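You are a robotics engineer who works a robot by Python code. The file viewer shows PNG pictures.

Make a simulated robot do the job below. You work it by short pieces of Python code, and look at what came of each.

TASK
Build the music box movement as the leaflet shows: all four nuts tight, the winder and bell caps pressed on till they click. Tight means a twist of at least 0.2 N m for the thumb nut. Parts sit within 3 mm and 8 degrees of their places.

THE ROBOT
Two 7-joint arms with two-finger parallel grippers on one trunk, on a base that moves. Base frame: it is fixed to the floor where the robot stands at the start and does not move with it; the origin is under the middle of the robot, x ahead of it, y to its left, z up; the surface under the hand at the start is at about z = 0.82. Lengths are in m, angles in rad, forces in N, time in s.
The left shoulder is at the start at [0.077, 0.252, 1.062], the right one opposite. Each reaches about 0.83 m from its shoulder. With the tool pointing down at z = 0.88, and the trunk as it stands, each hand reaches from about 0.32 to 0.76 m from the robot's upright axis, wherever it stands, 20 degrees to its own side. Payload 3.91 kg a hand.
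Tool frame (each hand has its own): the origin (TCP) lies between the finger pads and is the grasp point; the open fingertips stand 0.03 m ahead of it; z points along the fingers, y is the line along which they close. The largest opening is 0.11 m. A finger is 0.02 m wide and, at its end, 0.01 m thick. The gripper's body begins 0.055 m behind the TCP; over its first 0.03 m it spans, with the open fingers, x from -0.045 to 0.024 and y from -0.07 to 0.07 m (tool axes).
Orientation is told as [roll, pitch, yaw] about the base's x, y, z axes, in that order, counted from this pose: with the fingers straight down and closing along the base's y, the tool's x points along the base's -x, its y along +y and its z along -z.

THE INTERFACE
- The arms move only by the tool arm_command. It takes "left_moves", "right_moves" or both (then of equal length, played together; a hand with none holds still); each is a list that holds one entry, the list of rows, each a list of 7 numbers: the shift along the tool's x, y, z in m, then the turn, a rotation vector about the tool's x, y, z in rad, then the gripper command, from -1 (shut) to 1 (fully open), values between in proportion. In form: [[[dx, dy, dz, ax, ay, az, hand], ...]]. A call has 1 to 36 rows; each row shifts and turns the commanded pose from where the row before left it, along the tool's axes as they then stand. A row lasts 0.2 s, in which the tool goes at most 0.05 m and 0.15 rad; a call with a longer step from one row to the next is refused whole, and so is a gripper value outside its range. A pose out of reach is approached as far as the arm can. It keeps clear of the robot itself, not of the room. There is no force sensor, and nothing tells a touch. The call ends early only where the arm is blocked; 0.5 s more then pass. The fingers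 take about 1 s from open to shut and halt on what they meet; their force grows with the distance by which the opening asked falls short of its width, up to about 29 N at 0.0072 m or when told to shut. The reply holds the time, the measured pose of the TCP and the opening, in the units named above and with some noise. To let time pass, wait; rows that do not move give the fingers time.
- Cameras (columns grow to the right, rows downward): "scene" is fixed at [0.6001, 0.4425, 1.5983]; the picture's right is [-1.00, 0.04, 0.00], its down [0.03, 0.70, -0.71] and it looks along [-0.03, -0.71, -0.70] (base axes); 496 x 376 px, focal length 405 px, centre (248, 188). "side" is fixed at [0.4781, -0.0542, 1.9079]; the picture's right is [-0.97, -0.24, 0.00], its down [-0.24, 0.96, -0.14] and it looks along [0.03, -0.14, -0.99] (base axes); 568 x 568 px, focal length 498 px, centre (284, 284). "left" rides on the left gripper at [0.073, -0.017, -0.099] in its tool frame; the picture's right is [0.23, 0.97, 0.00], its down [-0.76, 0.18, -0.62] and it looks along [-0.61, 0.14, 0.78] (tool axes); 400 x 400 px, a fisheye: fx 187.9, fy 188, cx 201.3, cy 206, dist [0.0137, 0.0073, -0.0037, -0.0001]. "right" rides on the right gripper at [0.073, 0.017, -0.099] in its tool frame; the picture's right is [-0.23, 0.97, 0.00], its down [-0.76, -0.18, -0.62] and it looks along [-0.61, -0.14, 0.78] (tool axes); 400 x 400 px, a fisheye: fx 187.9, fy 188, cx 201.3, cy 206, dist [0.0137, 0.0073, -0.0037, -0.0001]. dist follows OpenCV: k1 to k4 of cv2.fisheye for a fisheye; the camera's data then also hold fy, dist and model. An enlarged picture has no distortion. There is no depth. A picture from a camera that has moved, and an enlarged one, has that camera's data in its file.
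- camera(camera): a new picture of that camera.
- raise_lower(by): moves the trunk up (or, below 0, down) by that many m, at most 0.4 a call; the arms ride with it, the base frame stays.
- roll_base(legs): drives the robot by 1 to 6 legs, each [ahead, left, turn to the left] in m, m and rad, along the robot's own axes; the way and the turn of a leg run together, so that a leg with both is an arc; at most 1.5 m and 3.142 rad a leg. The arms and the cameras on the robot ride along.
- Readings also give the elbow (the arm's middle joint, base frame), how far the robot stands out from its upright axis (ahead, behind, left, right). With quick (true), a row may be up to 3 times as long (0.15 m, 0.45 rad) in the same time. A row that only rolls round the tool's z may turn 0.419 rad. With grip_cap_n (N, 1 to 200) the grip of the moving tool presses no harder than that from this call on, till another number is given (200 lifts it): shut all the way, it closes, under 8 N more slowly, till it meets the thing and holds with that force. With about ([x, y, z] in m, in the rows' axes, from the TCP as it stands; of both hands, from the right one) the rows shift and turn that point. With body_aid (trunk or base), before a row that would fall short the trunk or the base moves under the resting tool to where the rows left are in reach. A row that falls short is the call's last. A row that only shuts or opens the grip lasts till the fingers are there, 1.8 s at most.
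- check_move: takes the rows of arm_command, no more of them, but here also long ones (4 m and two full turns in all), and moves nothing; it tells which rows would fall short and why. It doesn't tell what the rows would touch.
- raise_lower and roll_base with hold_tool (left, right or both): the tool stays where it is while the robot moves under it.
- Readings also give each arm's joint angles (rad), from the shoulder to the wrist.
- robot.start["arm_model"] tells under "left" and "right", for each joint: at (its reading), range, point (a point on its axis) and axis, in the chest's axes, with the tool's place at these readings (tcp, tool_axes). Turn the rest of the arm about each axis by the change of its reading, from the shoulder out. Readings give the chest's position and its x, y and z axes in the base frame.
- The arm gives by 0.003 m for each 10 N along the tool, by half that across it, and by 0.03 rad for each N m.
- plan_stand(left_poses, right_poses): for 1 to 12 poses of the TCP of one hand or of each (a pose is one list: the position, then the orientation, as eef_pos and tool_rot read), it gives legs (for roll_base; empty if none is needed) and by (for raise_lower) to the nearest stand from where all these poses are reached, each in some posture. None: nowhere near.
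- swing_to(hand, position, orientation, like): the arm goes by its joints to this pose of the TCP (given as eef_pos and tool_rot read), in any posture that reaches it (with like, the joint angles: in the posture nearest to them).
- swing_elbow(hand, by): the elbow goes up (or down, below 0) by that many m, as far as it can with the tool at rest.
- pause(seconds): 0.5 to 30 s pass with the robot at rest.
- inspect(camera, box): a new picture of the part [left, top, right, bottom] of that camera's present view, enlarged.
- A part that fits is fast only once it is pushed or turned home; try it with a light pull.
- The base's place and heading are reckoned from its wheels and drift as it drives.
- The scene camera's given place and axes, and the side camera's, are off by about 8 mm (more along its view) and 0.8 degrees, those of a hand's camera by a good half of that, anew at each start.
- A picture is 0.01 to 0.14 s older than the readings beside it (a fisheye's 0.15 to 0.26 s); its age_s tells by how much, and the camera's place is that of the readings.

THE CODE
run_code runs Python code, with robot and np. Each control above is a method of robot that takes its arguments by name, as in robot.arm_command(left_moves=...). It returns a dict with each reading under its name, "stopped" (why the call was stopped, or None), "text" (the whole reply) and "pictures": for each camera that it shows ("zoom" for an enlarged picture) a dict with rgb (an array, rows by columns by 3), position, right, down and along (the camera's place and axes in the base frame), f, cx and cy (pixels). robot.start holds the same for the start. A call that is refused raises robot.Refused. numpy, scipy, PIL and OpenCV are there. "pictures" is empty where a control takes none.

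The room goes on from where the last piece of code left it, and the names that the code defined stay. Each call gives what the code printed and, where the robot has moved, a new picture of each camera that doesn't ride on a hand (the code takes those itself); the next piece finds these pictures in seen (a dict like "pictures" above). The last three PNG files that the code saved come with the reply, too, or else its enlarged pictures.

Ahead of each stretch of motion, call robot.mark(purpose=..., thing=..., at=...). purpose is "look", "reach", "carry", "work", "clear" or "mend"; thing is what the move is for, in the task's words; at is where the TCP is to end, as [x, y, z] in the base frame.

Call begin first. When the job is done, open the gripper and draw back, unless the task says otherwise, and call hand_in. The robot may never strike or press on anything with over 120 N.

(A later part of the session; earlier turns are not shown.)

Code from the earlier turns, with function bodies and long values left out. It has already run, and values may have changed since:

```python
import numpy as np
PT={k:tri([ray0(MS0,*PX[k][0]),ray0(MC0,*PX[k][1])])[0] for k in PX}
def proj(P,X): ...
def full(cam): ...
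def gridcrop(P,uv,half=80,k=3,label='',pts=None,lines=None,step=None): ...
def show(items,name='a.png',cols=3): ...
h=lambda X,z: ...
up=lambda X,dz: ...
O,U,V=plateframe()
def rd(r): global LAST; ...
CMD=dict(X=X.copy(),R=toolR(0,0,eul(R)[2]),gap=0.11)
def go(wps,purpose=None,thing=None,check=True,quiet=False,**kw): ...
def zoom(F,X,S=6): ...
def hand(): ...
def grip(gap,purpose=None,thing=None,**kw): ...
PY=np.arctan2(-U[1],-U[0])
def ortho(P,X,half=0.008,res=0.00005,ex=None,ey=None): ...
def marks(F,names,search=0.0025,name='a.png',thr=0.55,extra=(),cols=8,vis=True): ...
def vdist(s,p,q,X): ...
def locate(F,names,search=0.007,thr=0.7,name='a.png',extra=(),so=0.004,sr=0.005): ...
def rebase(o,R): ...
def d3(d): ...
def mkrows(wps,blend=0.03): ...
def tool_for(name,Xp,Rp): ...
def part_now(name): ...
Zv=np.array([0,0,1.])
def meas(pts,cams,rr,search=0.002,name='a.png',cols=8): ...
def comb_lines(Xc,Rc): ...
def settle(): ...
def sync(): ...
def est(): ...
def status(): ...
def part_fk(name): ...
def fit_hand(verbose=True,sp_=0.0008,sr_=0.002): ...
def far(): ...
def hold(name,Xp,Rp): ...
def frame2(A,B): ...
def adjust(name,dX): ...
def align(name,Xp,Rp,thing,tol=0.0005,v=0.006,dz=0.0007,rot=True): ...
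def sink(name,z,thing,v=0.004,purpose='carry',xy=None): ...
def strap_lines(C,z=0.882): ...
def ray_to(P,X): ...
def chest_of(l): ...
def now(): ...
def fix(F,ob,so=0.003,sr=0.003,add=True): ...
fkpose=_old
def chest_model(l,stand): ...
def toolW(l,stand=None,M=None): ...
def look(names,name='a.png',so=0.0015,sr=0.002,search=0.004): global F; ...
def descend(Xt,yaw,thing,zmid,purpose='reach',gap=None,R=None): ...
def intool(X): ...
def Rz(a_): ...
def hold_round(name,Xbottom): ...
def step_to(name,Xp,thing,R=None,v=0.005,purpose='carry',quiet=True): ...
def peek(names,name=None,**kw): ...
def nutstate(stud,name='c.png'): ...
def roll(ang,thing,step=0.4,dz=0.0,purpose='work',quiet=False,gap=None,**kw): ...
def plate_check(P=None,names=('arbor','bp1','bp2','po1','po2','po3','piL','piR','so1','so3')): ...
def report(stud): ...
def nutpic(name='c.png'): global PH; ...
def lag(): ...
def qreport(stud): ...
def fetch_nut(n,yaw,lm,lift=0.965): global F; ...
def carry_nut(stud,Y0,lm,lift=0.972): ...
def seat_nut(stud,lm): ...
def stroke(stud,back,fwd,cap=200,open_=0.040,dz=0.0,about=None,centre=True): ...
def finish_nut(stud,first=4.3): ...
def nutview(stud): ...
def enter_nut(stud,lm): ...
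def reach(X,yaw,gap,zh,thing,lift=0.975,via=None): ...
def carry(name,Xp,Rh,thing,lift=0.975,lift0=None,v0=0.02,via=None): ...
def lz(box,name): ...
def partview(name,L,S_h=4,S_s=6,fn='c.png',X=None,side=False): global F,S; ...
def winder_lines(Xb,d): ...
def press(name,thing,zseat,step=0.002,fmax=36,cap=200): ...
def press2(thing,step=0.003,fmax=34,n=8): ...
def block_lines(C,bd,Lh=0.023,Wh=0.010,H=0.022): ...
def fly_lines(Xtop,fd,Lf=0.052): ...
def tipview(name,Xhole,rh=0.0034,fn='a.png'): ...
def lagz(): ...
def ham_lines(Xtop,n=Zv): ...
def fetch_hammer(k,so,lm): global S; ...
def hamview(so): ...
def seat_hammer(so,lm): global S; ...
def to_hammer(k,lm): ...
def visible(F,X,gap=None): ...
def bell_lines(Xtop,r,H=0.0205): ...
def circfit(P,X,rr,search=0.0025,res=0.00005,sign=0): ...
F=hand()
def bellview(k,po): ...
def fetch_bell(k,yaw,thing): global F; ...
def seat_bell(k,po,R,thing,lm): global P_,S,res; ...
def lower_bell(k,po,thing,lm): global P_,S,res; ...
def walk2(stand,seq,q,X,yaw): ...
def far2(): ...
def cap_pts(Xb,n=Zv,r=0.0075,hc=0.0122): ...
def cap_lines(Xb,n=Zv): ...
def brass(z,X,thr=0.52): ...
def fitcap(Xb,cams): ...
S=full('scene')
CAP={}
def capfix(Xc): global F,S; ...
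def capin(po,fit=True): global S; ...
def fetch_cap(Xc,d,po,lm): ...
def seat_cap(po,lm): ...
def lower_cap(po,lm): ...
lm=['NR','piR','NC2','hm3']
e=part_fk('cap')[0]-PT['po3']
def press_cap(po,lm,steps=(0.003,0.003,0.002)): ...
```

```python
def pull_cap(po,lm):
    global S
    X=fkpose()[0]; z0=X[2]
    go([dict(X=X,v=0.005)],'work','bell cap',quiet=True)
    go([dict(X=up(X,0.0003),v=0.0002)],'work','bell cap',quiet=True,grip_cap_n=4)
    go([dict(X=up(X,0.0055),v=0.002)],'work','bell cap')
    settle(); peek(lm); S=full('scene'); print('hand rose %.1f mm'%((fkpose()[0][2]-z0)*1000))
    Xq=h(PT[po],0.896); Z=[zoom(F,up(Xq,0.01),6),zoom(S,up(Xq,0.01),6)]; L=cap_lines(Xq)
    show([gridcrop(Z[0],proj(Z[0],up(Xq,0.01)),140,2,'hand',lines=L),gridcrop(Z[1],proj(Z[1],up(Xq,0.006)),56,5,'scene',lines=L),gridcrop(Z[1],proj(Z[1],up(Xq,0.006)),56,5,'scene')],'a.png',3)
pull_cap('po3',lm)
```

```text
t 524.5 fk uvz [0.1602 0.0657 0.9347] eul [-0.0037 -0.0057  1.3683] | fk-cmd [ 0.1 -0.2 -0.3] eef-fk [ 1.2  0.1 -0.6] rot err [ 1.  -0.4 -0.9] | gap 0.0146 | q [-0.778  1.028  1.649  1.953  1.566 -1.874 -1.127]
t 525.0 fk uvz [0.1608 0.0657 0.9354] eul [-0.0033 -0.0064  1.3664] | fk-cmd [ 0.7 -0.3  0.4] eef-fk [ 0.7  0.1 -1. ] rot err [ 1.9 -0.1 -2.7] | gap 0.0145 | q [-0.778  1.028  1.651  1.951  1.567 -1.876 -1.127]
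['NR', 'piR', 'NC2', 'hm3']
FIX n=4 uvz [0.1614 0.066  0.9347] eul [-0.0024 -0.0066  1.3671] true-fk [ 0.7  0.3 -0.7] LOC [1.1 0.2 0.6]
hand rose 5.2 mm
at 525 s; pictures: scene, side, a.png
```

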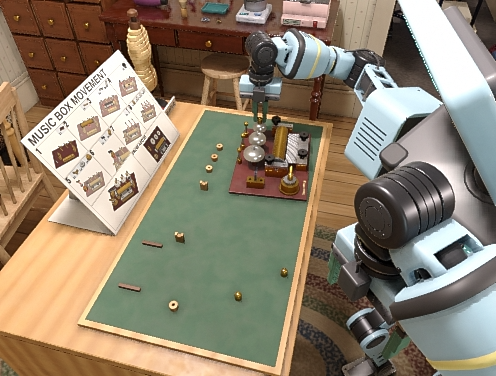

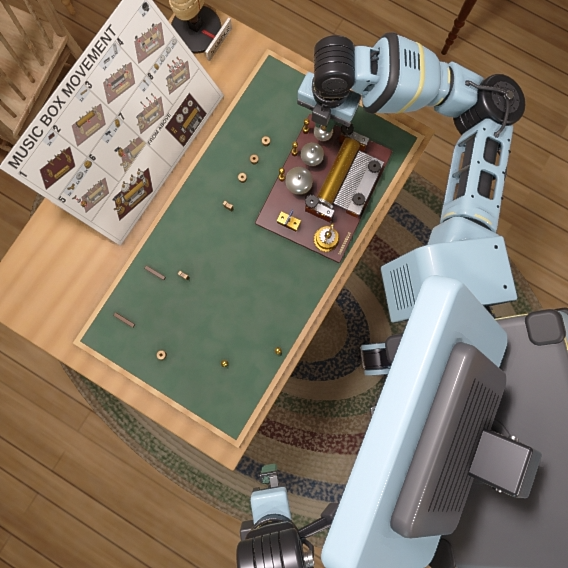

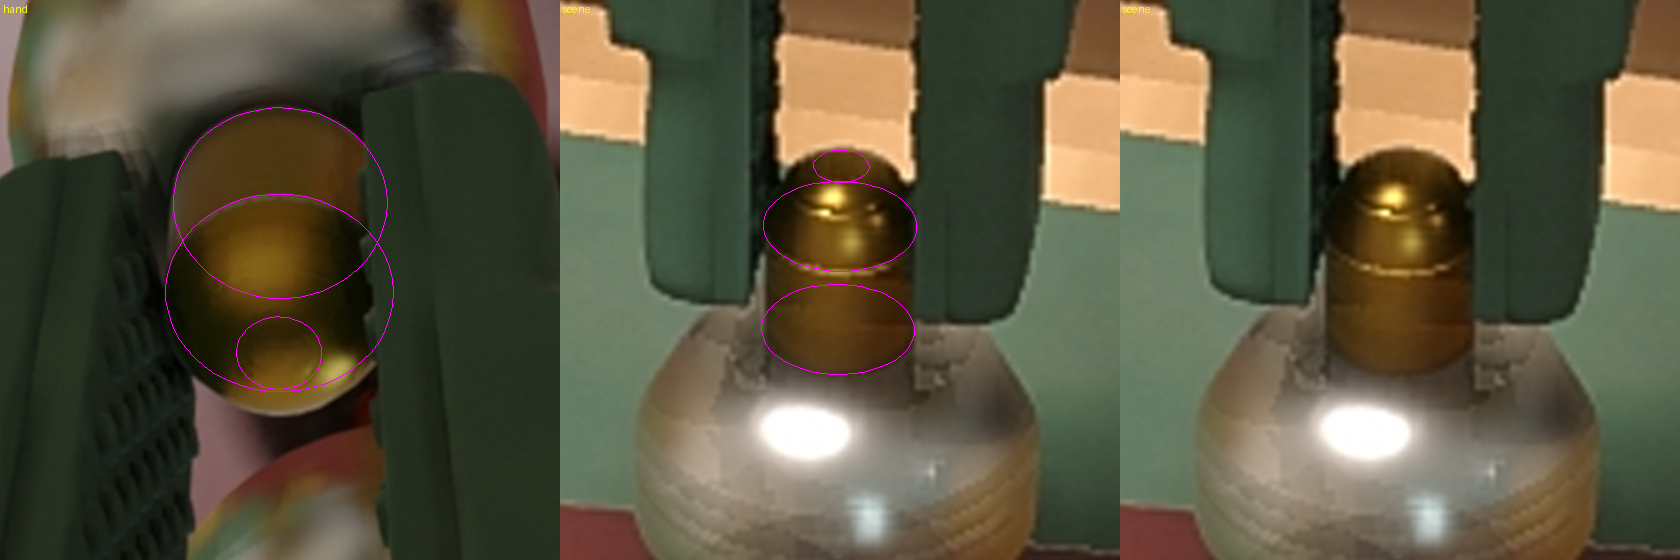

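```python
def to_cap(k):
    sync(); grip(0.029,'clear','bell cap')
    far2(); X0=CMD['X'].copy(); Xc=CAP[k]
    go([dict(X=h(X0,0.964),v=0.025,b=0.010),dict(X=h(Xc,0.955),yaw=PY,b=0.04,v=0.045),dict(X=h(Xc,0.888),v=0.025)],'reach','bell cap',quiet=True); settle()
    return Xc,capfix(Xc)
Xc,d=to_cap('cap2')
```

```text
t 525.5 fk uvz [0.1612 0.0678 0.9364] eul [-0.0017 -0.007   1.3673] | fk-cmd [-0.2  1.8  1.7] eef-fk [ 0.9 -0.3  0.4] rot err [0.5 0.6 0.2] | gap 0.0293 | q [-0.778  1.035  1.656  1.944  1.569 -1.881 -1.127]
t 529.6 fk uvz [-0.3799  0.0419  0.8833] eul [0.0028 0.0014 1.3636] | fk-cmd [ 0.4  0.3 -4.7] eef-fk [1.4 1.6 0.1] rot err [-0.8  3.  -2. ] | gap 0.0293 | q [-0.871  2.461  1.412  1.833  1.66  -1.48   0.178]
cap seen off by [-0.7  0.3  0. ] res 0.91
at 530 s; pictures: scene, side, a.png
```

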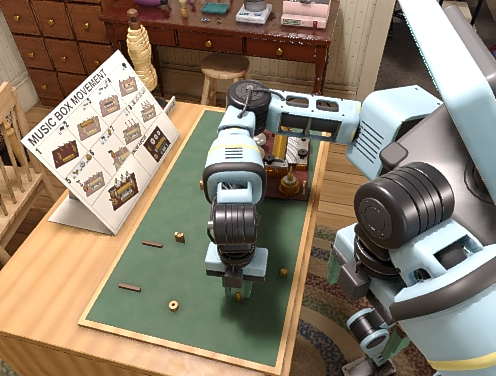

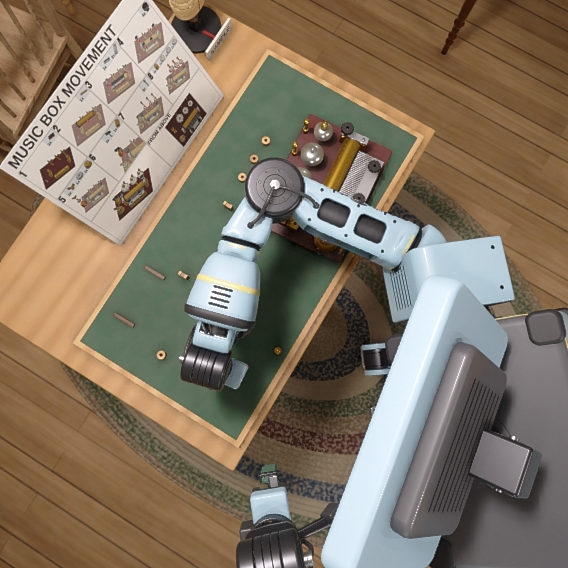

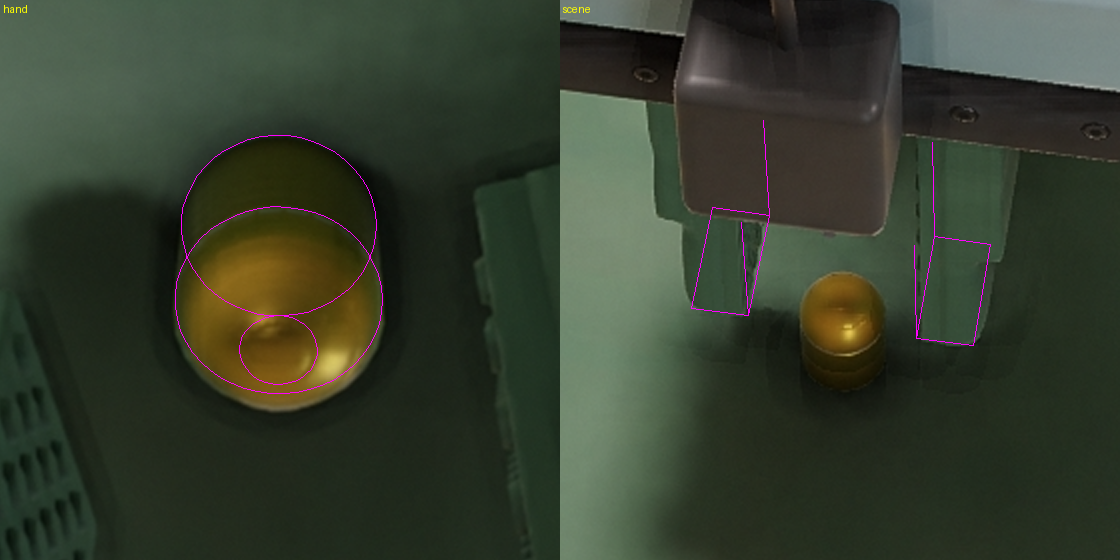

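```python
lm=['NR','piR','NC2','NC1','hm3','hm2','hm1','piL','NL']
P_=fetch_cap(Xc,d,'po2',lm)
```

```text
t 530.5 fk uvz [-0.3816  0.0416  0.8699] eul [0.0027 0.0013 1.3636] | fk-cmd [-1.3  0.   1.3] eef-fk [ 0.9  3.6 -0. ] rot err [-0.7  2.9 -2. ] | gap 0.0293 | q [-0.888  2.47   1.393  1.826  1.641 -1.454  0.18 ]
t 531.3 fk uvz [-0.3802  0.0413  0.8626] eul [0.0033 0.0004 1.3632] | fk-cmd [-1.2 -0.3  0.7] eef-fk [ 0.4  3.2 -1.5] rot err [ 0.3  3.3 -2.4] | gap 0.0293 | q [-0.935  2.466  1.412  1.824  1.607 -1.454  0.18 ]
t 532.2 fk uvz [-0.3801  0.0414  0.8623] eul [-0.0047 -0.0003  1.3637] | fk-cmd [-1.1 -0.1  0.5] eef-fk [ 0.1  3.  -1.2] rot err [-0.7 -4.7 -1.9] | gap 0.0141 | q [-0.932  2.466  1.408  1.829  1.6   -1.452  0.185]
[-0.0002 -0.      0.0327]
t 536.3 fk uvz [0.101  0.0698 0.9499] eul [-0.0028  0.005   1.3707] | fk-cmd [-1.1  3.8  2.1] eef-fk [ 3.4 -0.6 -0. ] rot err [-5.4 -1.7  5.2] | gap 0.0139 | q [-0.771  1.129  1.674  2.054  1.621 -1.904 -0.925]
['piR', 'NC2', 'NC1', 'hm3', 'hm2']
FIX n=5 uvz [0.1022 0.0695 0.9504] eul [-0.0066  0.0064  1.3729] true-fk [ 1.3 -0.3  0.4] LOC [ 1.3 -0.3  1. ]
in-hand shift [0.1 0.  0.3] res [  0.2   0.1   0.4   0.4   0.4   0.4   0.2   0.3   0.2   0.3 -20.5 -23.3 -25.1 -26.3 -26.9  -0.1   0.    0.5  -0.   -0.1]
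cap [0.1023 0.0697 0.918 ] err [ 0.5  3.7 10.8] in tool [-0.1 -0.  32.4]
at 536 s; pictures: scene, side, b.png, a.png
```

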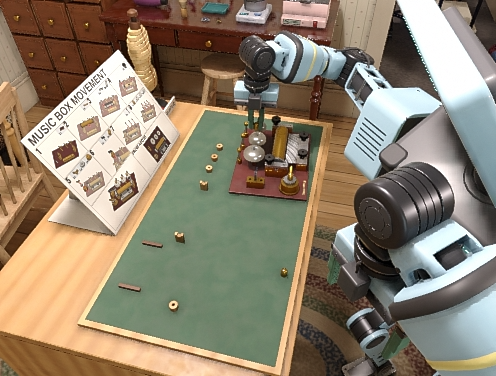

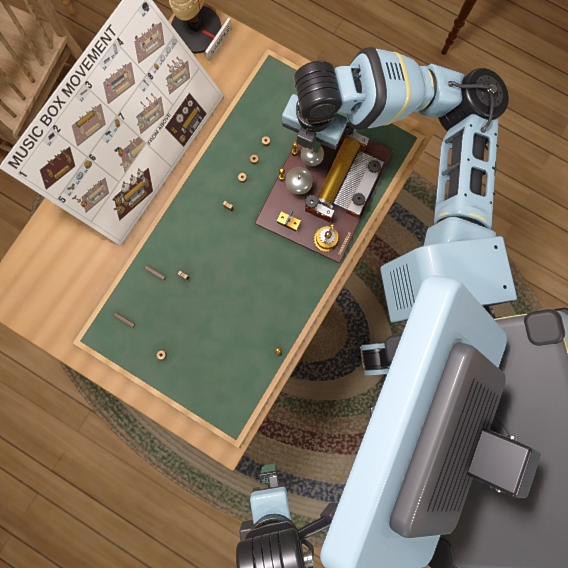

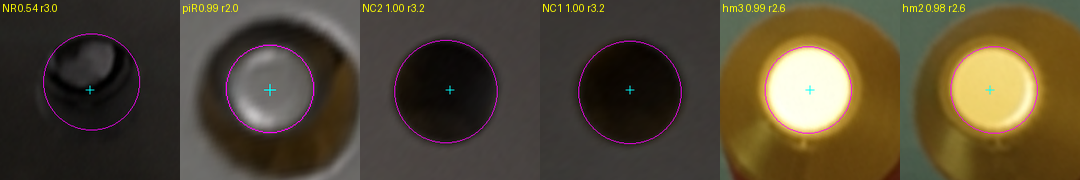

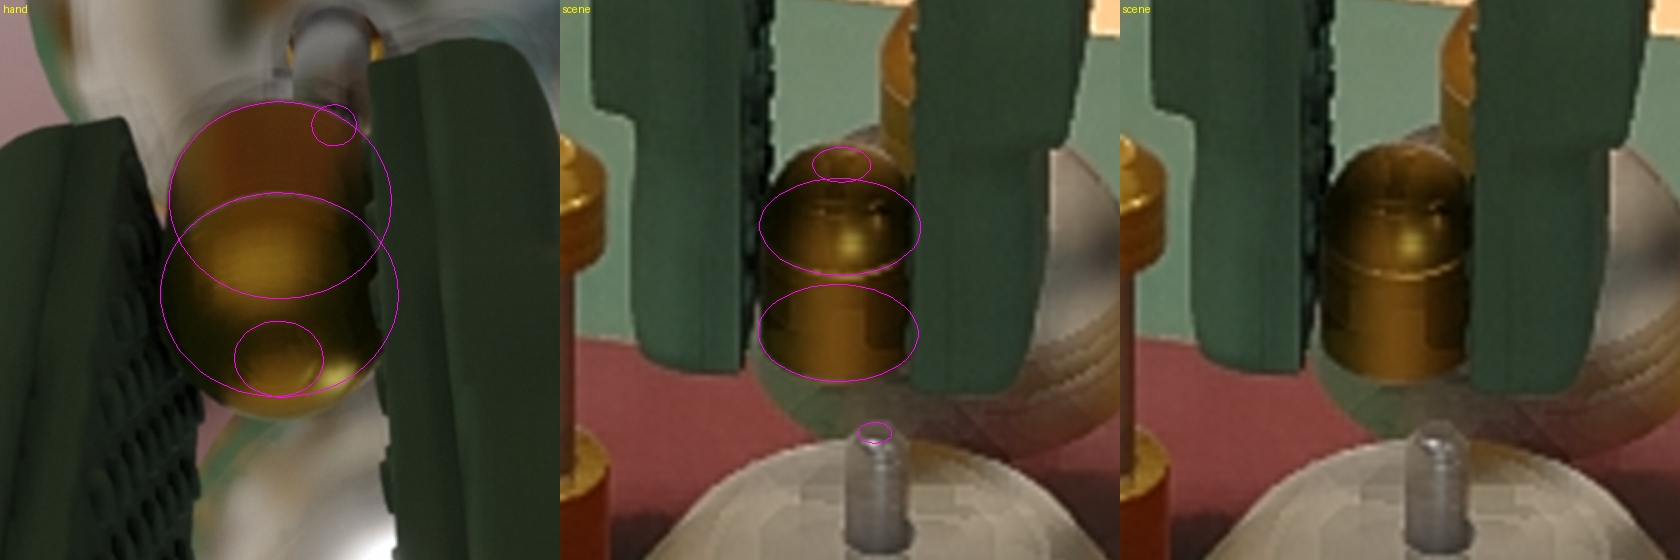

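```python
lm=['piR','NC2','NC1','hm3','hm2']
print(seat_cap('po2',lm))
```

```text
t 537.8 fk uvz [0.1021 0.0646 0.9405] eul [-0.0049  0.0072  1.372 ] | fk-cmd [ 0.4 -1.2 -0.5] eef-fk [-1.3  0.6  1.1] rot err [-0.5  1.8 -0.9] | gap 0.0139 | q [-0.773  1.108  1.648  2.077  1.611 -1.88  -0.923]
['piR', 'NC2', 'NC1', 'hm3', 'hm2']
FIX n=5 uvz [0.102  0.0651 0.941 ] eul [-0.0071  0.0065  1.3724] true-fk [-0.1  0.5  0.4] LOC [1.2 0.2 1.5]
in-hand shift [-0.  -0.  -0.1] res [0.3 0.3 0.6 0.4 0.5 0.5 0.4 0.4 0.3 0.2 0.2 0.4 0.9 0.4 0.1 0.1 0.5 1.2 0.8 0.8]
cap [0.1021 0.0654 0.9085] err [ 0.2 -0.6  1.4] in tool [-0.1 -0.  32.5]
t 538.7 fk uvz [0.102  0.0653 0.9352] eul [-0.007   0.0063  1.3737] | fk-cmd [ 0.5 -1.   0.6] eef-fk [-0.4  0.4 -1.2] rot err [ 0.  -0.4  0.8] | gap 0.0139 | q [-0.773  1.103  1.63   2.08   1.602 -1.864 -0.927]
part [0.1021 0.0656 0.9027]
t 539.3 fk uvz [0.1025 0.0657 0.9296] eul [-0.0078  0.0068  1.3719] | fk-cmd [ 1.2 -1.1  1.6] eef-fk [-1.5  0.4 -0.6] rot err [-0.6 -1.1 -1. ] | gap 0.0139 | q [-0.775  1.098  1.613  2.082  1.592 -1.847 -0.929]
part [0.1026 0.066  0.8971]
t 539.8 fk uvz [0.1019 0.0653 0.9295] eul [-0.0075  0.0065  1.3741] | fk-cmd [ 0.6 -1.4  1.5] eef-fk [-0.9  0.7 -0.5] rot err [-0.3 -0.8  1.2] | gap 0.0139 | q [-0.775  1.098  1.613  2.084  1.593 -1.847 -0.929]
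['piR', 'NC2', 'NC1', 'hm3', 'hm2']
FIX n=5 uvz [0.1017 0.0655 0.9294] eul [-0.0089  0.0063  1.3724] true-fk [-0.2  0.2 -0.1] LOC [1.  0.3 1.4]
in-hand shift [-0.1 -0.  -0.1] res [0.5 0.4 0.7 0.4 0.5 0.6 0.5 0.8 0.4 0.2 0.2 0.3 0.7 0.4 0.3 1.2 0.9 1.  1.  1.1]
cap [0.1018 0.0658 0.8969] err [ -0.1  -0.2 -10.3] in tool [-0.2 -0.  32.6]
True
at 540 s; pictures: scene, side, a.png
```

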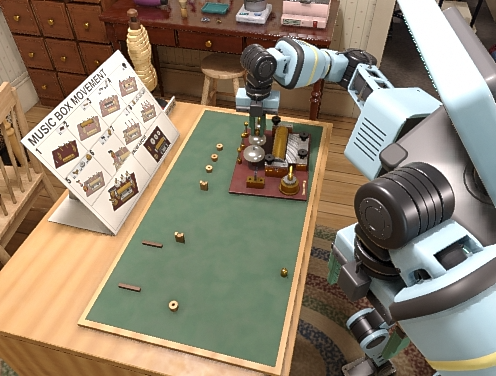

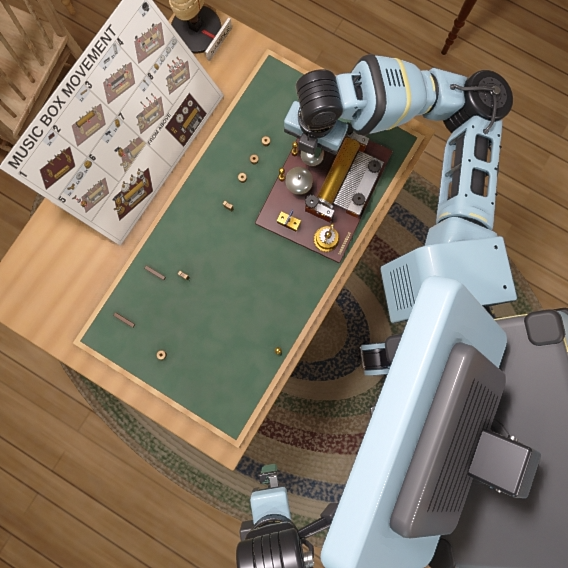

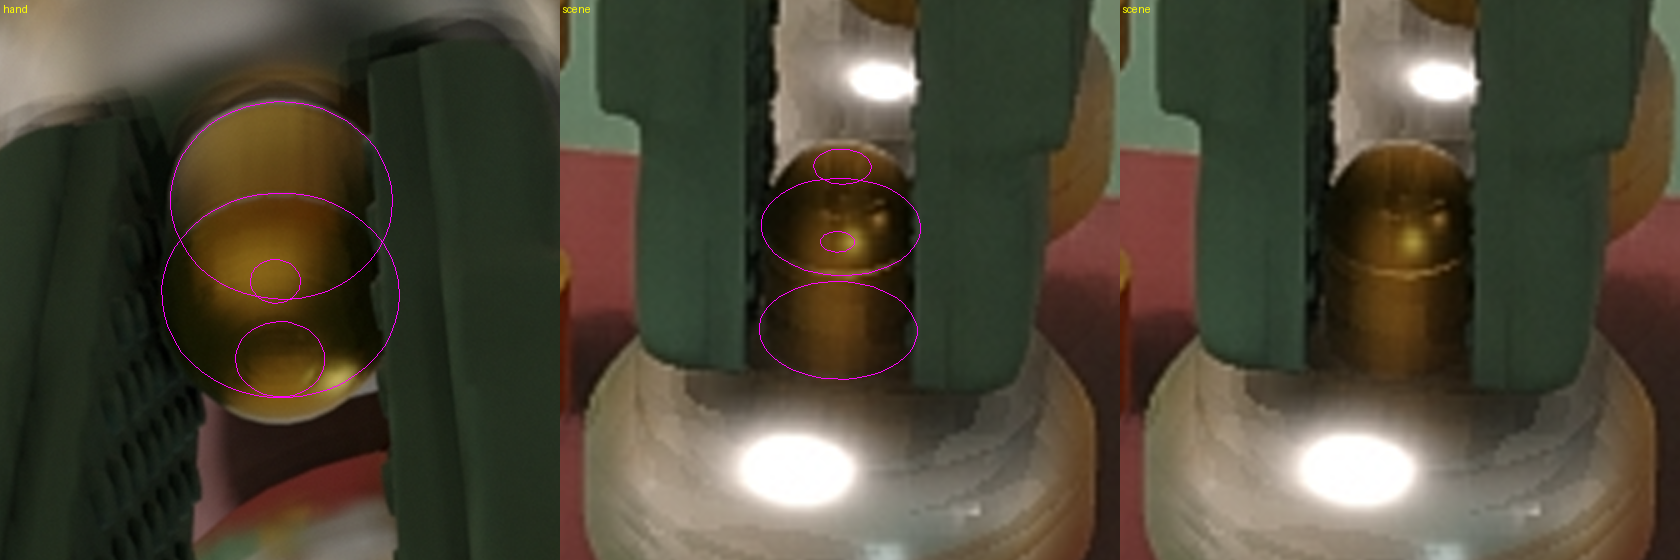

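```python
P_=press_cap('po2',lm,steps=(0.004,0.0045))
import shutil; shutil.copy('a.png','b.png')
if P_[2]<0.8966: pull_cap('po2',lm)
```

```text
cap z (unslipped) 0.8956 lag 4.2 mm gap 0.0140 [0.5 0.1 4.2]
cap z (unslipped) 0.8940 lag 7.0 mm gap 0.0140 [0.4 0.4 7. ]
t 541.7 fk uvz [0.1018 0.0665 0.9265] eul [-0.0168  0.0059  1.371 ] | fk-cmd [0.4 0.4 7. ] eef-fk [-0.7 -0.6 -0.6] rot err [ -1.5 -10.1  -1.8] | gap 0.014 | q [-0.773  1.094  1.602  2.087  1.583 -1.833 -0.93 ]
['piR', 'NC2', 'NC1', 'hm3', 'hm2']
FIX n=5 uvz [0.1015 0.0654 0.9269] eul [-0.018   0.0057  1.3721] true-fk [-0.3 -1.1  0.3] LOC [ 0.7 -0.7  1.8]
in-hand shift [0.1 0.  1.5] res [ 0.4  0.4  0.7  0.4  0.5  0.7  0.6  0.7  0.3  0.2 -0.   0.1  0.5  0.2  0.2  1.8  1.8  2.2  1.9  1.9]
cap [0.1016 0.066  0.8958] err [ -0.2   0.  -11.4] in tool [-0.1 -0.  31.1]
t 543.9 fk uvz [0.1012 0.0646 0.9308] eul [-0.0102  0.0075  1.3753] | fk-cmd [-0.3 -0.9 -1.6] eef-fk [1.8 0.9 0.9] rot err [-1.8 -3.3  2.4] | gap 0.0148 | q [-0.768  1.1    1.614  2.084  1.593 -1.855 -0.929]
t 544.4 fk uvz [0.1014 0.0646 0.9308] eul [-0.0088  0.0055  1.374 ] | fk-cmd [-0.2 -0.8 -1.6] eef-fk [1.6 0.8 1. ] rot err [ 0.5 -2.3  1.1] | gap 0.0145 | q [-0.768  1.1    1.614  2.082  1.595 -1.855 -0.929]
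['piR', 'NC2', 'NC1', 'hm3', 'hm2']
FIX n=5 uvz [0.102  0.0655 0.9309] eul [-0.0086  0.0049  1.3731] true-fk [0.6 0.9 0.1] LOC [1.3 0.2 1.8]
hand rose 4.0 mm
at 544 s; pictures: scene, side, b.png, a.png
```

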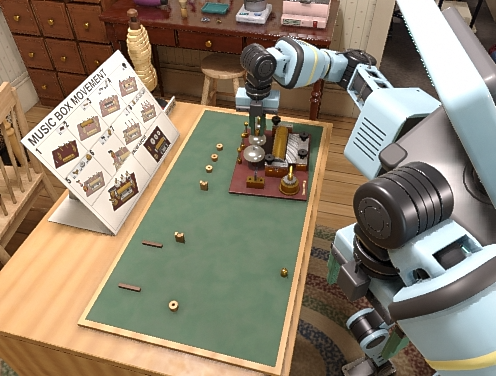

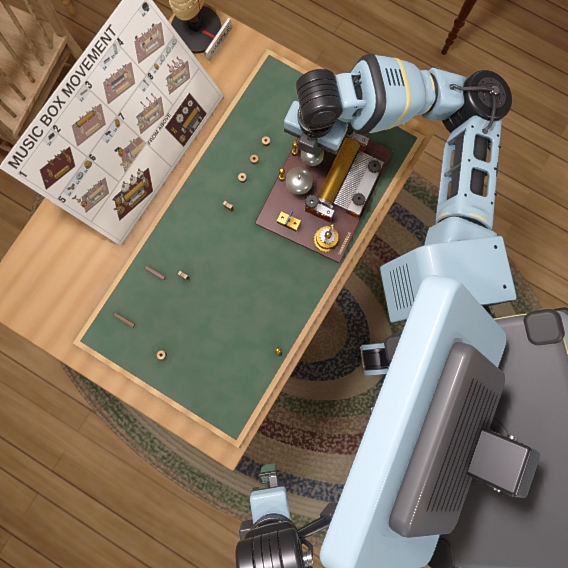

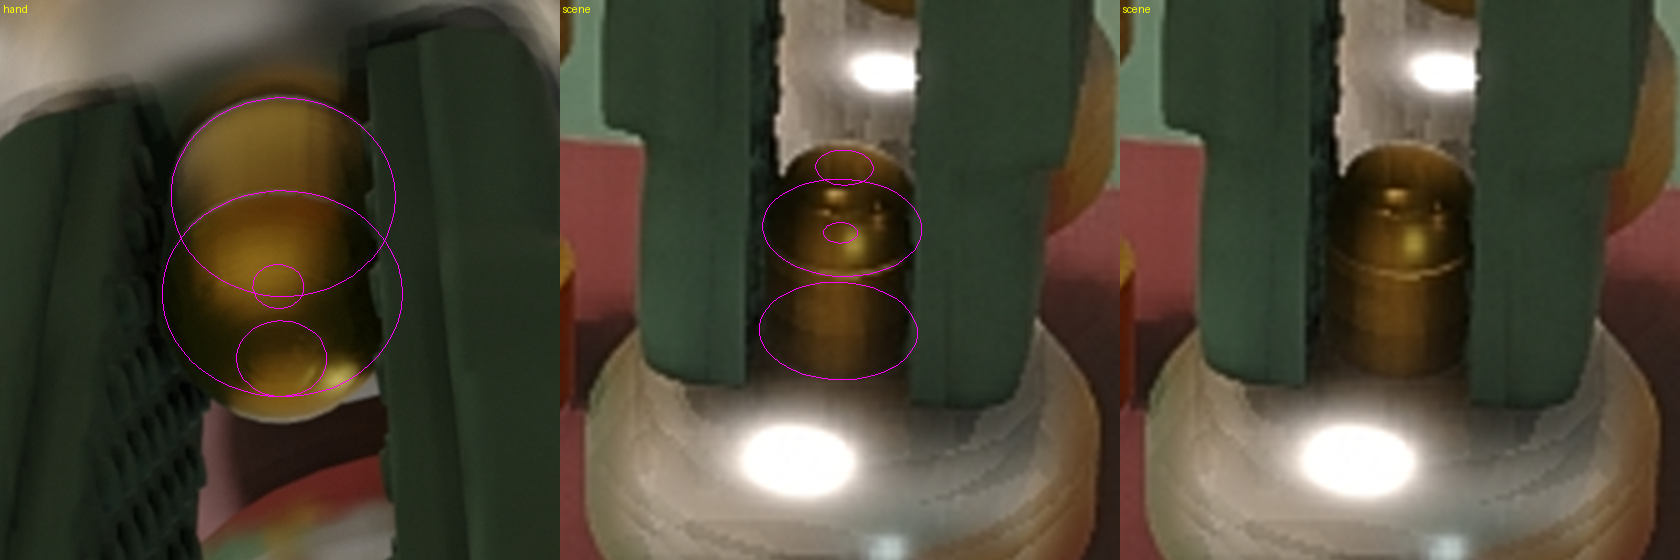

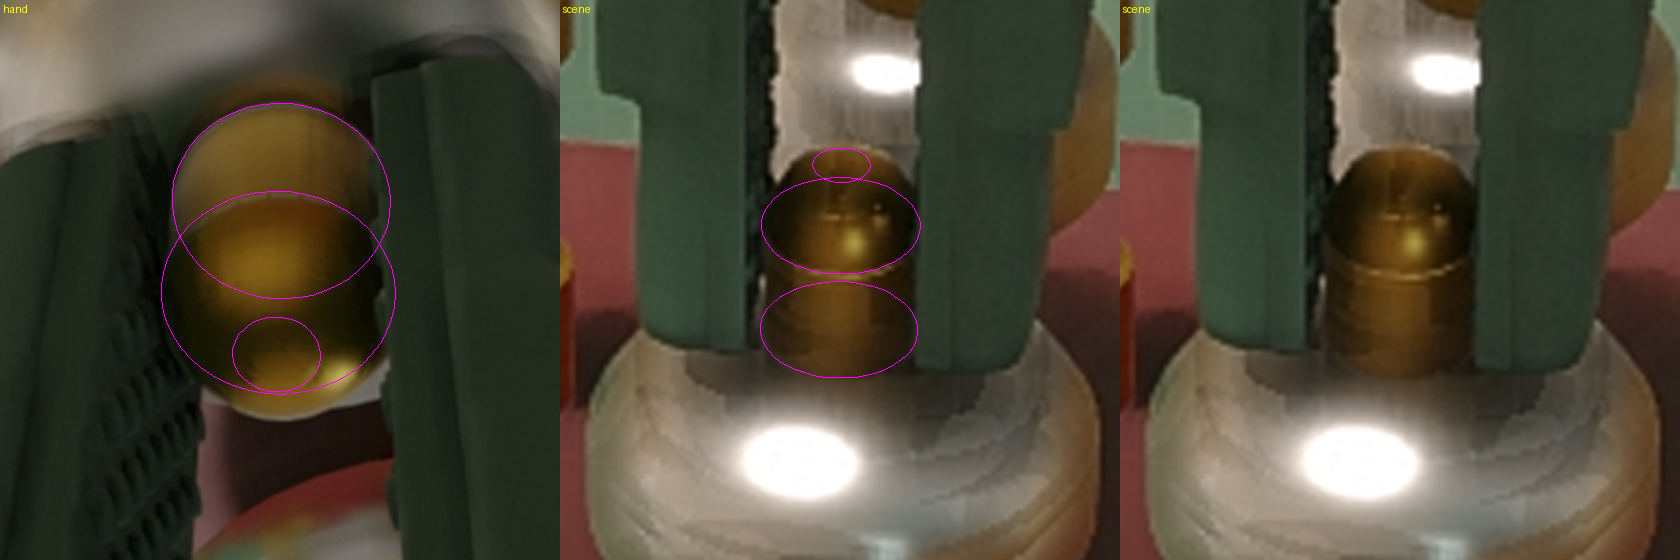

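```python
Xc,d=to_cap('cap3')
```

```text
t 545.0 fk uvz [0.1026 0.0645 0.9317] eul [-0.0076  0.0069  1.3728] | fk-cmd [ 0.7 -1.1  0.9] eef-fk [-1.2  0.1  0.6] rot err [-1.8  1.3 -0.3] | gap 0.0285 | q [-0.768  1.098  1.616  2.084  1.595 -1.859 -0.929]
t 549.3 fk uvz [-0.3098 -0.047   0.891 ] eul [-0.0007 -0.0016  1.3631] | fk-cmd [-2.3  2.3  3. ] eef-fk [1.1 0.2 0.8] rot err [ 1.4 -1.  -2.5] | gap 0.0285 | q [-0.831  2.306  1.435  2.274  1.658 -1.494  0.466]
cap seen off by [-2.1  0.7  0. ] res 0.51
at 549 s; pictures: scene, side, a.png
```

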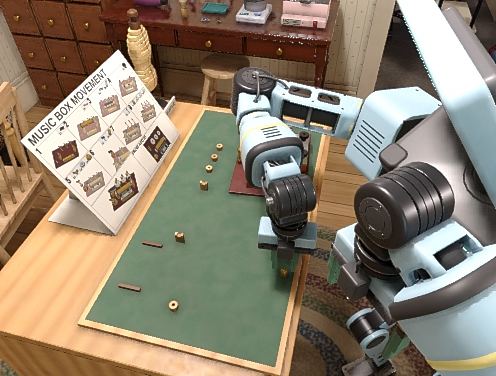

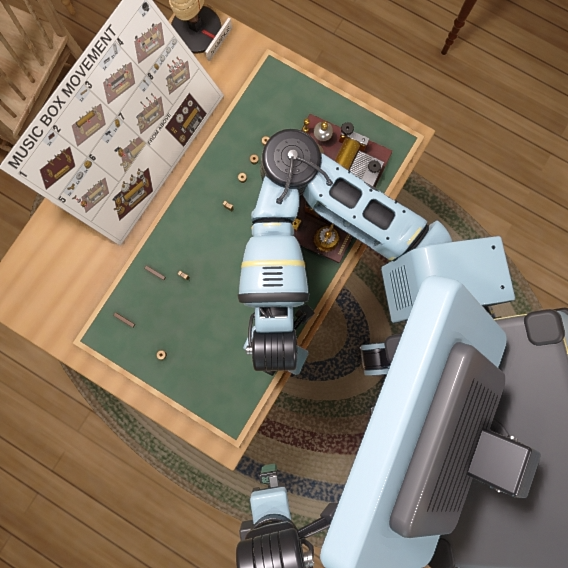

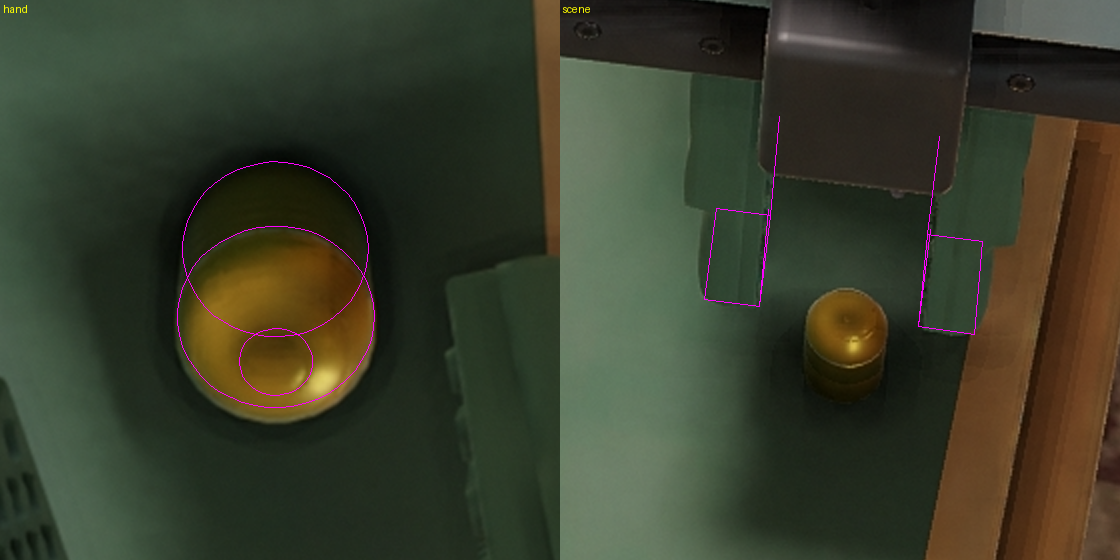

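```python
lm=['piR','NC2','NC1','hm3','hm2','hm1','piL','NL']
P_=fetch_cap(up(Xc,0.0003),d,'po1',lm)
```

```text
t 550.4 fk uvz [-0.3067 -0.0505  0.8681] eul [0.0013 0.0008 1.364 ] | fk-cmd [ 0.8 -1.2 -0.7] eef-fk [-0.8  3.   0.9] rot err [-0.6  1.4 -1.6] | gap 0.0285 | q [-0.864  2.311  1.391  2.283  1.599 -1.456  0.48 ]
t 551.1 fk uvz [-0.3076 -0.0476  0.8617] eul [-0.0005  0.0004  1.3623] | fk-cmd [ 0.6  0.5 -2.3] eef-fk [-0.3  2.2  1.4] rot err [-0.5 -0.4 -3.3] | gap 0.0285 | q [-0.838  2.314  1.354  2.278  1.597 -1.431  0.476]
t 552.0 fk uvz [-0.3079 -0.048   0.8629] eul [ 0.0002 -0.0013  1.3631] | fk-cmd [ 0.4  0.1 -1.1] eef-fk [-0.7  2.1  2. ] rot err [ 1.3 -0.1 -2.5] | gap 0.0146 | q [-0.836  2.314  1.356  2.279  1.6   -1.431  0.476]
[0.0004 0.0012 0.0331]
t 555.6 fk uvz [0.0374 0.0676 0.9499] eul [-0.0007 -0.0021  1.3638] | fk-cmd [0.9 1.6 1.7] eef-fk [ 1.5 -0.1  1.6] rot err [ 1.9 -1.1 -1.8] | gap 0.0145 | q [-0.59   1.241  1.524  2.149  1.651 -1.937 -0.695]
['NC2', 'NC1', 'hm3', 'hm2', 'hm1', 'piL', 'NL']
FIX n=7 uvz [0.0387 0.0676 0.9511] eul [-0.0064  0.0005  1.3649] true-fk [1.4 0.  1.2] LOC [1.4 0.  1.8]
in-hand shift [-0.3  0.  -1.4] res [ 0.2  0.1  0.4  0.3  0.3  0.3  0.1  0.3  0.2  0.3  0.  -0.1  0.1 -0.1 -0.1 -0.  -0.  -0.1 -0.1  0.3]
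cap [0.0389 0.0678 0.9166] err [1.9 1.9 9.5] in tool [ 0.1  0.  34.5]
at 556 s; pictures: scene, side, b.png, a.png
```

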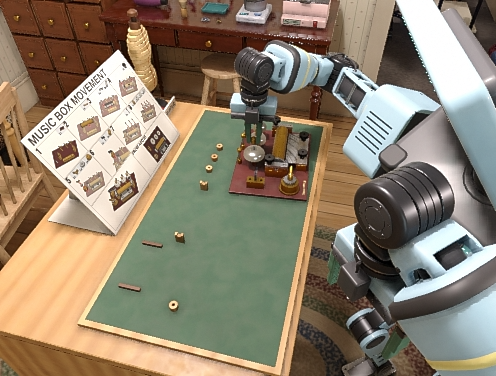

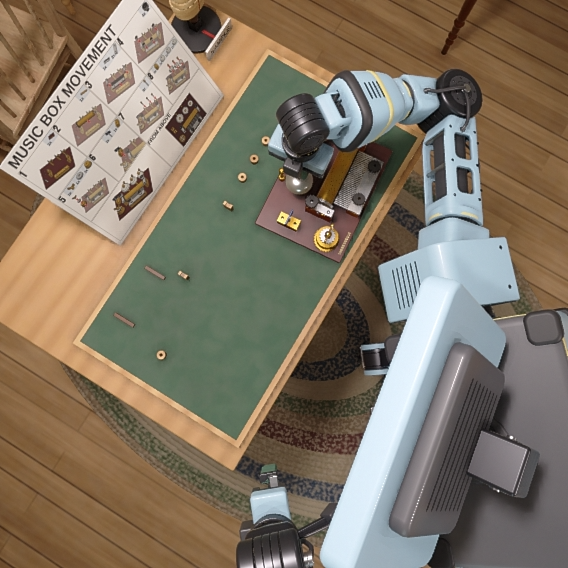

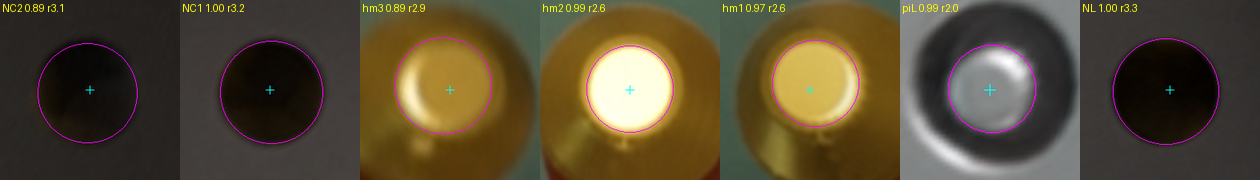

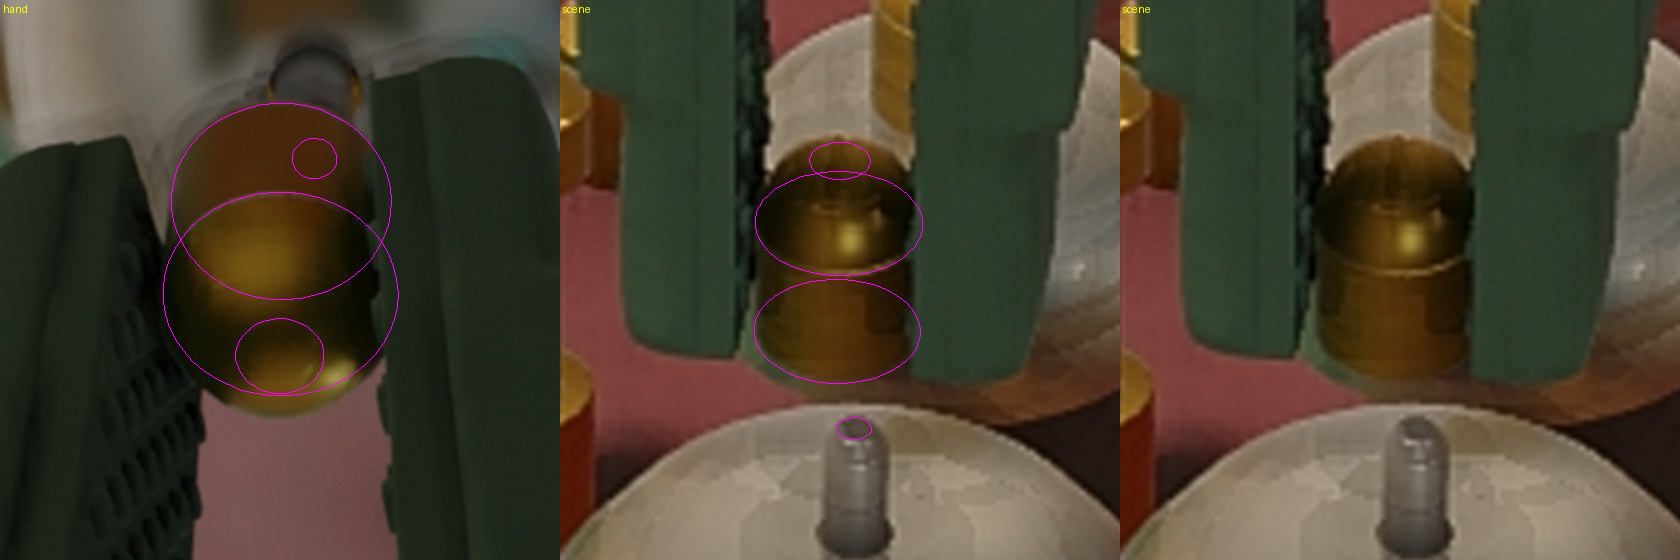

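```python
lm=['NC2','NC1','hm3','hm2','hm1','piL','NL']
print(seat_cap('po1',lm))
```

```text
t 557.0 fk uvz [0.0368 0.0658 0.9416] eul [-0.008   0.0014  1.3646] | fk-cmd [ 0.   0.1 -1.5] eef-fk [-0.5  0.7 -1.9] rot err [-1.2 -1.4 -0.4] | gap 0.0145 | q [-0.595  1.23   1.499  2.166  1.635 -1.911 -0.691]
['NC2', 'NC1', 'hm3', 'hm2', 'hm1', 'piL', 'NL']
FIX n=7 uvz [0.0365 0.0655 0.9413] eul [-0.0076  0.0014  1.3646] true-fk [-0.3 -0.4 -0.3] LOC [ 1.1 -0.3  1.5]
in-hand shift [ 0.3 -0.   0.5] res [ 0.4  0.3  0.7  0.4  0.5  0.4  0.4  0.6  0.3  0.4  3.3  4.   4.9  5.7  6.8 -0.1  0.2  0.8  0.3  0.1]
cap [0.037  0.0657 0.9073] err [ 0.1 -0.2  0.2] in tool [ 0.4  0.  34. ]
t 557.7 fk uvz [0.0361 0.0654 0.9356] eul [-0.0057 -0.0001  1.3641] | fk-cmd [-0.6 -0.5 -2.2] eef-fk [ 0.3 -0.6  1.7] rot err [ 0.7  0.5 -0.8] | gap 0.0145 | q [-0.6    1.225  1.485  2.169  1.627 -1.895 -0.693]
part [0.0366 0.0656 0.9016]
t 558.5 fk uvz [0.0363 0.0656 0.9314] eul [-0.0082  0.0012  1.3645] | fk-cmd [-0.8 -0.7 -0.9] eef-fk [ 0.8 -0.4  1.3] rot err [-1.  -1.7 -0.4] | gap 0.0145 | q [-0.602  1.22   1.473  2.173  1.616 -1.883 -0.696]
part [0.0368 0.0658 0.8974]
t 559.0 fk uvz [0.0361 0.0653 0.9314] eul [-0.0068 -0.      1.3651] | fk-cmd [-1. -1. -1.] eef-fk [ 1.  -0.1  1.3] rot err [ 0.4 -0.4  0.2] | gap 0.0145 | q [-0.602  1.22   1.473  2.173  1.618 -1.883 -0.696]
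['NC2', 'NC1', 'hm3', 'hm2', 'hm1', 'piL', 'NL']
FIX n=7 uvz [0.0365 0.0656 0.9311] eul [-0.0059  0.0001  1.3654] true-fk [ 0.4  0.3 -0.3] LOC [ 1.4 -0.1  1.2]
in-hand shift [-0.2  0.  -0.3] res [ 0.3  0.2  0.4  0.3  0.4  0.3  0.3  0.2  0.3  0.3 -0.   0.2  0.6  0.2  0.1  2.1  2.2  2.7  2.3  2.3]
cap [0.0367 0.0657 0.8968] err [ -0.3  -0.2 -10.3] in tool [ 0.2  0.  34.3]
True
at 559 s; pictures: scene, side, a.png
```

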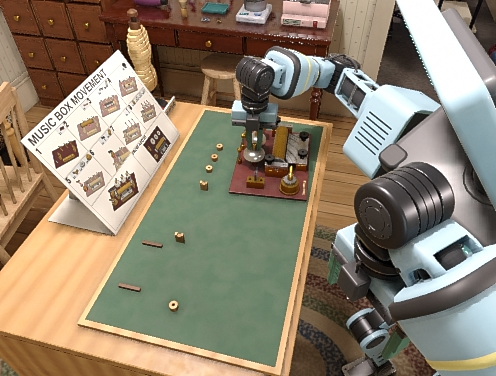

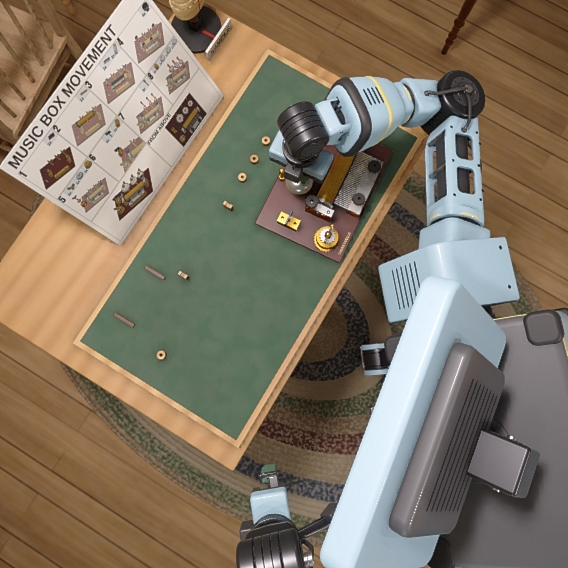

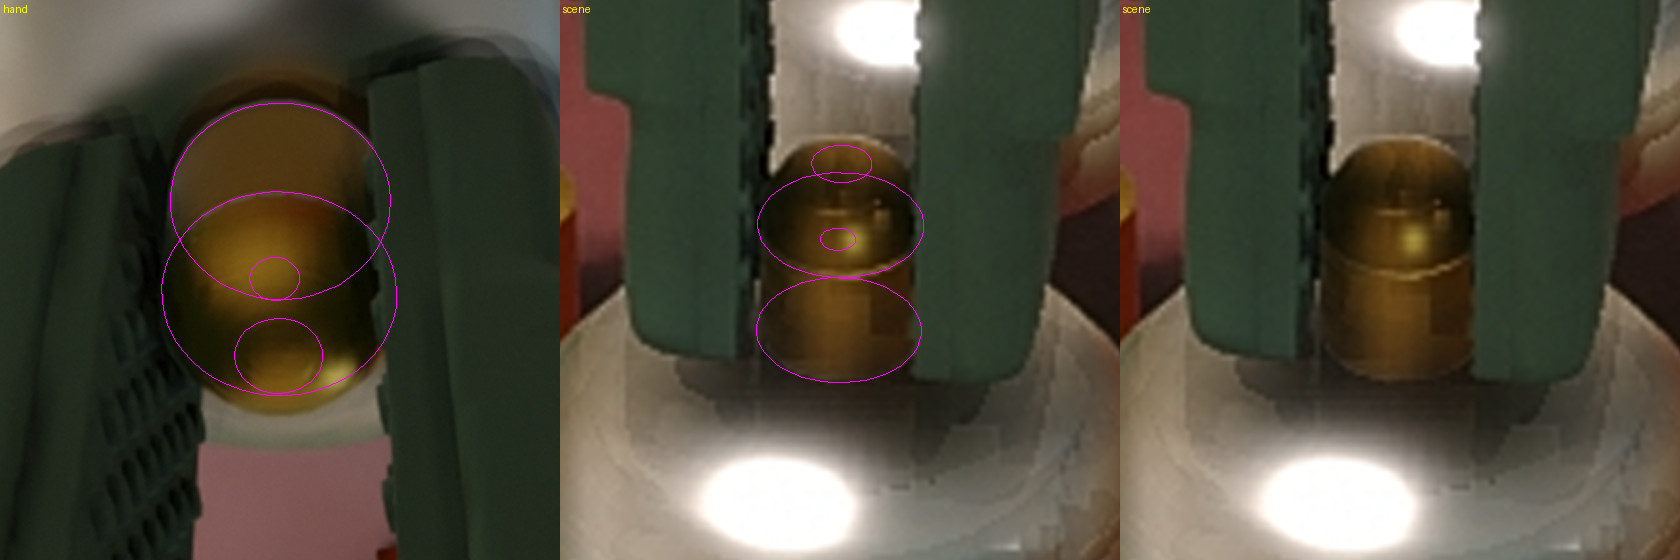

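```python
P_=press_cap('po1',lm,steps=(0.005,0.0055))
shutil.copy('a.png','b.png')
if P_[2]<0.8966: pull_cap('po1',lm)
```

```text
cap z (unslipped) 0.8961 lag 3.0 mm gap 0.0140 [-0.1 -0.   3. ]
cap z (unslipped) 0.8920 lag 4.4 mm gap 0.0143 [ 0.2 -0.3  4.4]
t 560.8 fk uvz [0.0369 0.0657 0.9262] eul [-0.0104  0.001   1.3745] | fk-cmd [-0.  -0.5  4.4] eef-fk [-0.9 -1.1  0.2] rot err [-1.3 -3.8  9.6] | gap 0.014 | q [-0.604  1.213  1.459  2.178  1.604 -1.868 -0.709]
['NC1', 'hm3', 'hm2', 'hm1', 'piL', 'NL']
FIX n=6 uvz [0.036  0.0656 0.9266] eul [-0.0132  0.001   1.3736] true-fk [-0.9 -0.1  0.4] LOC [ 0.5 -0.2  1.6]
in-hand shift [0.3 0.  3.3] res [ 0.3  0.2  0.5  0.3  0.4  0.3  0.3  0.5  0.2  0.2 -0.1  0.2  0.6  0.2 -0.1  1.7  2.5  3.6  3.4  3.6]
cap [0.0362 0.0661 0.8924] err [ -0.7   0.1 -14.8] in tool [ 0.2  0.  34.3]
t 562.7 fk uvz [0.0345 0.0648 0.9282] eul [-0.0069  0.0043  1.3711] | fk-cmd [-1.4 -0.8 -3.9] eef-fk [0.5 1.8 0.3] rot err [-3.8  0.3  6.2] | gap 0.0149 | q [-0.599  1.22   1.463  2.178  1.613 -1.881 -0.698]
t 563.2 fk uvz [0.0345 0.0649 0.9286] eul [-0.008   0.0039  1.371 ] | fk-cmd [-1.4 -0.7 -3.5] eef-fk [0.4 1.6 0.3] rot err [-3.7 -0.8  6.1] | gap 0.0146 | q [-0.599  1.22   1.464  2.178  1.613 -1.881 -0.698]
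['NC2', 'NC1', 'hm3', 'hm2', 'hm1', 'piL', 'NL']
FIX n=7 uvz [0.0353 0.0657 0.9287] eul [-0.0059  0.003   1.3733] true-fk [0.8 0.8 0.1] LOC [1.3 0.6 1.7]
hand rose 2.1 mm
at 563 s; pictures: scene, side, b.png, a.png
```

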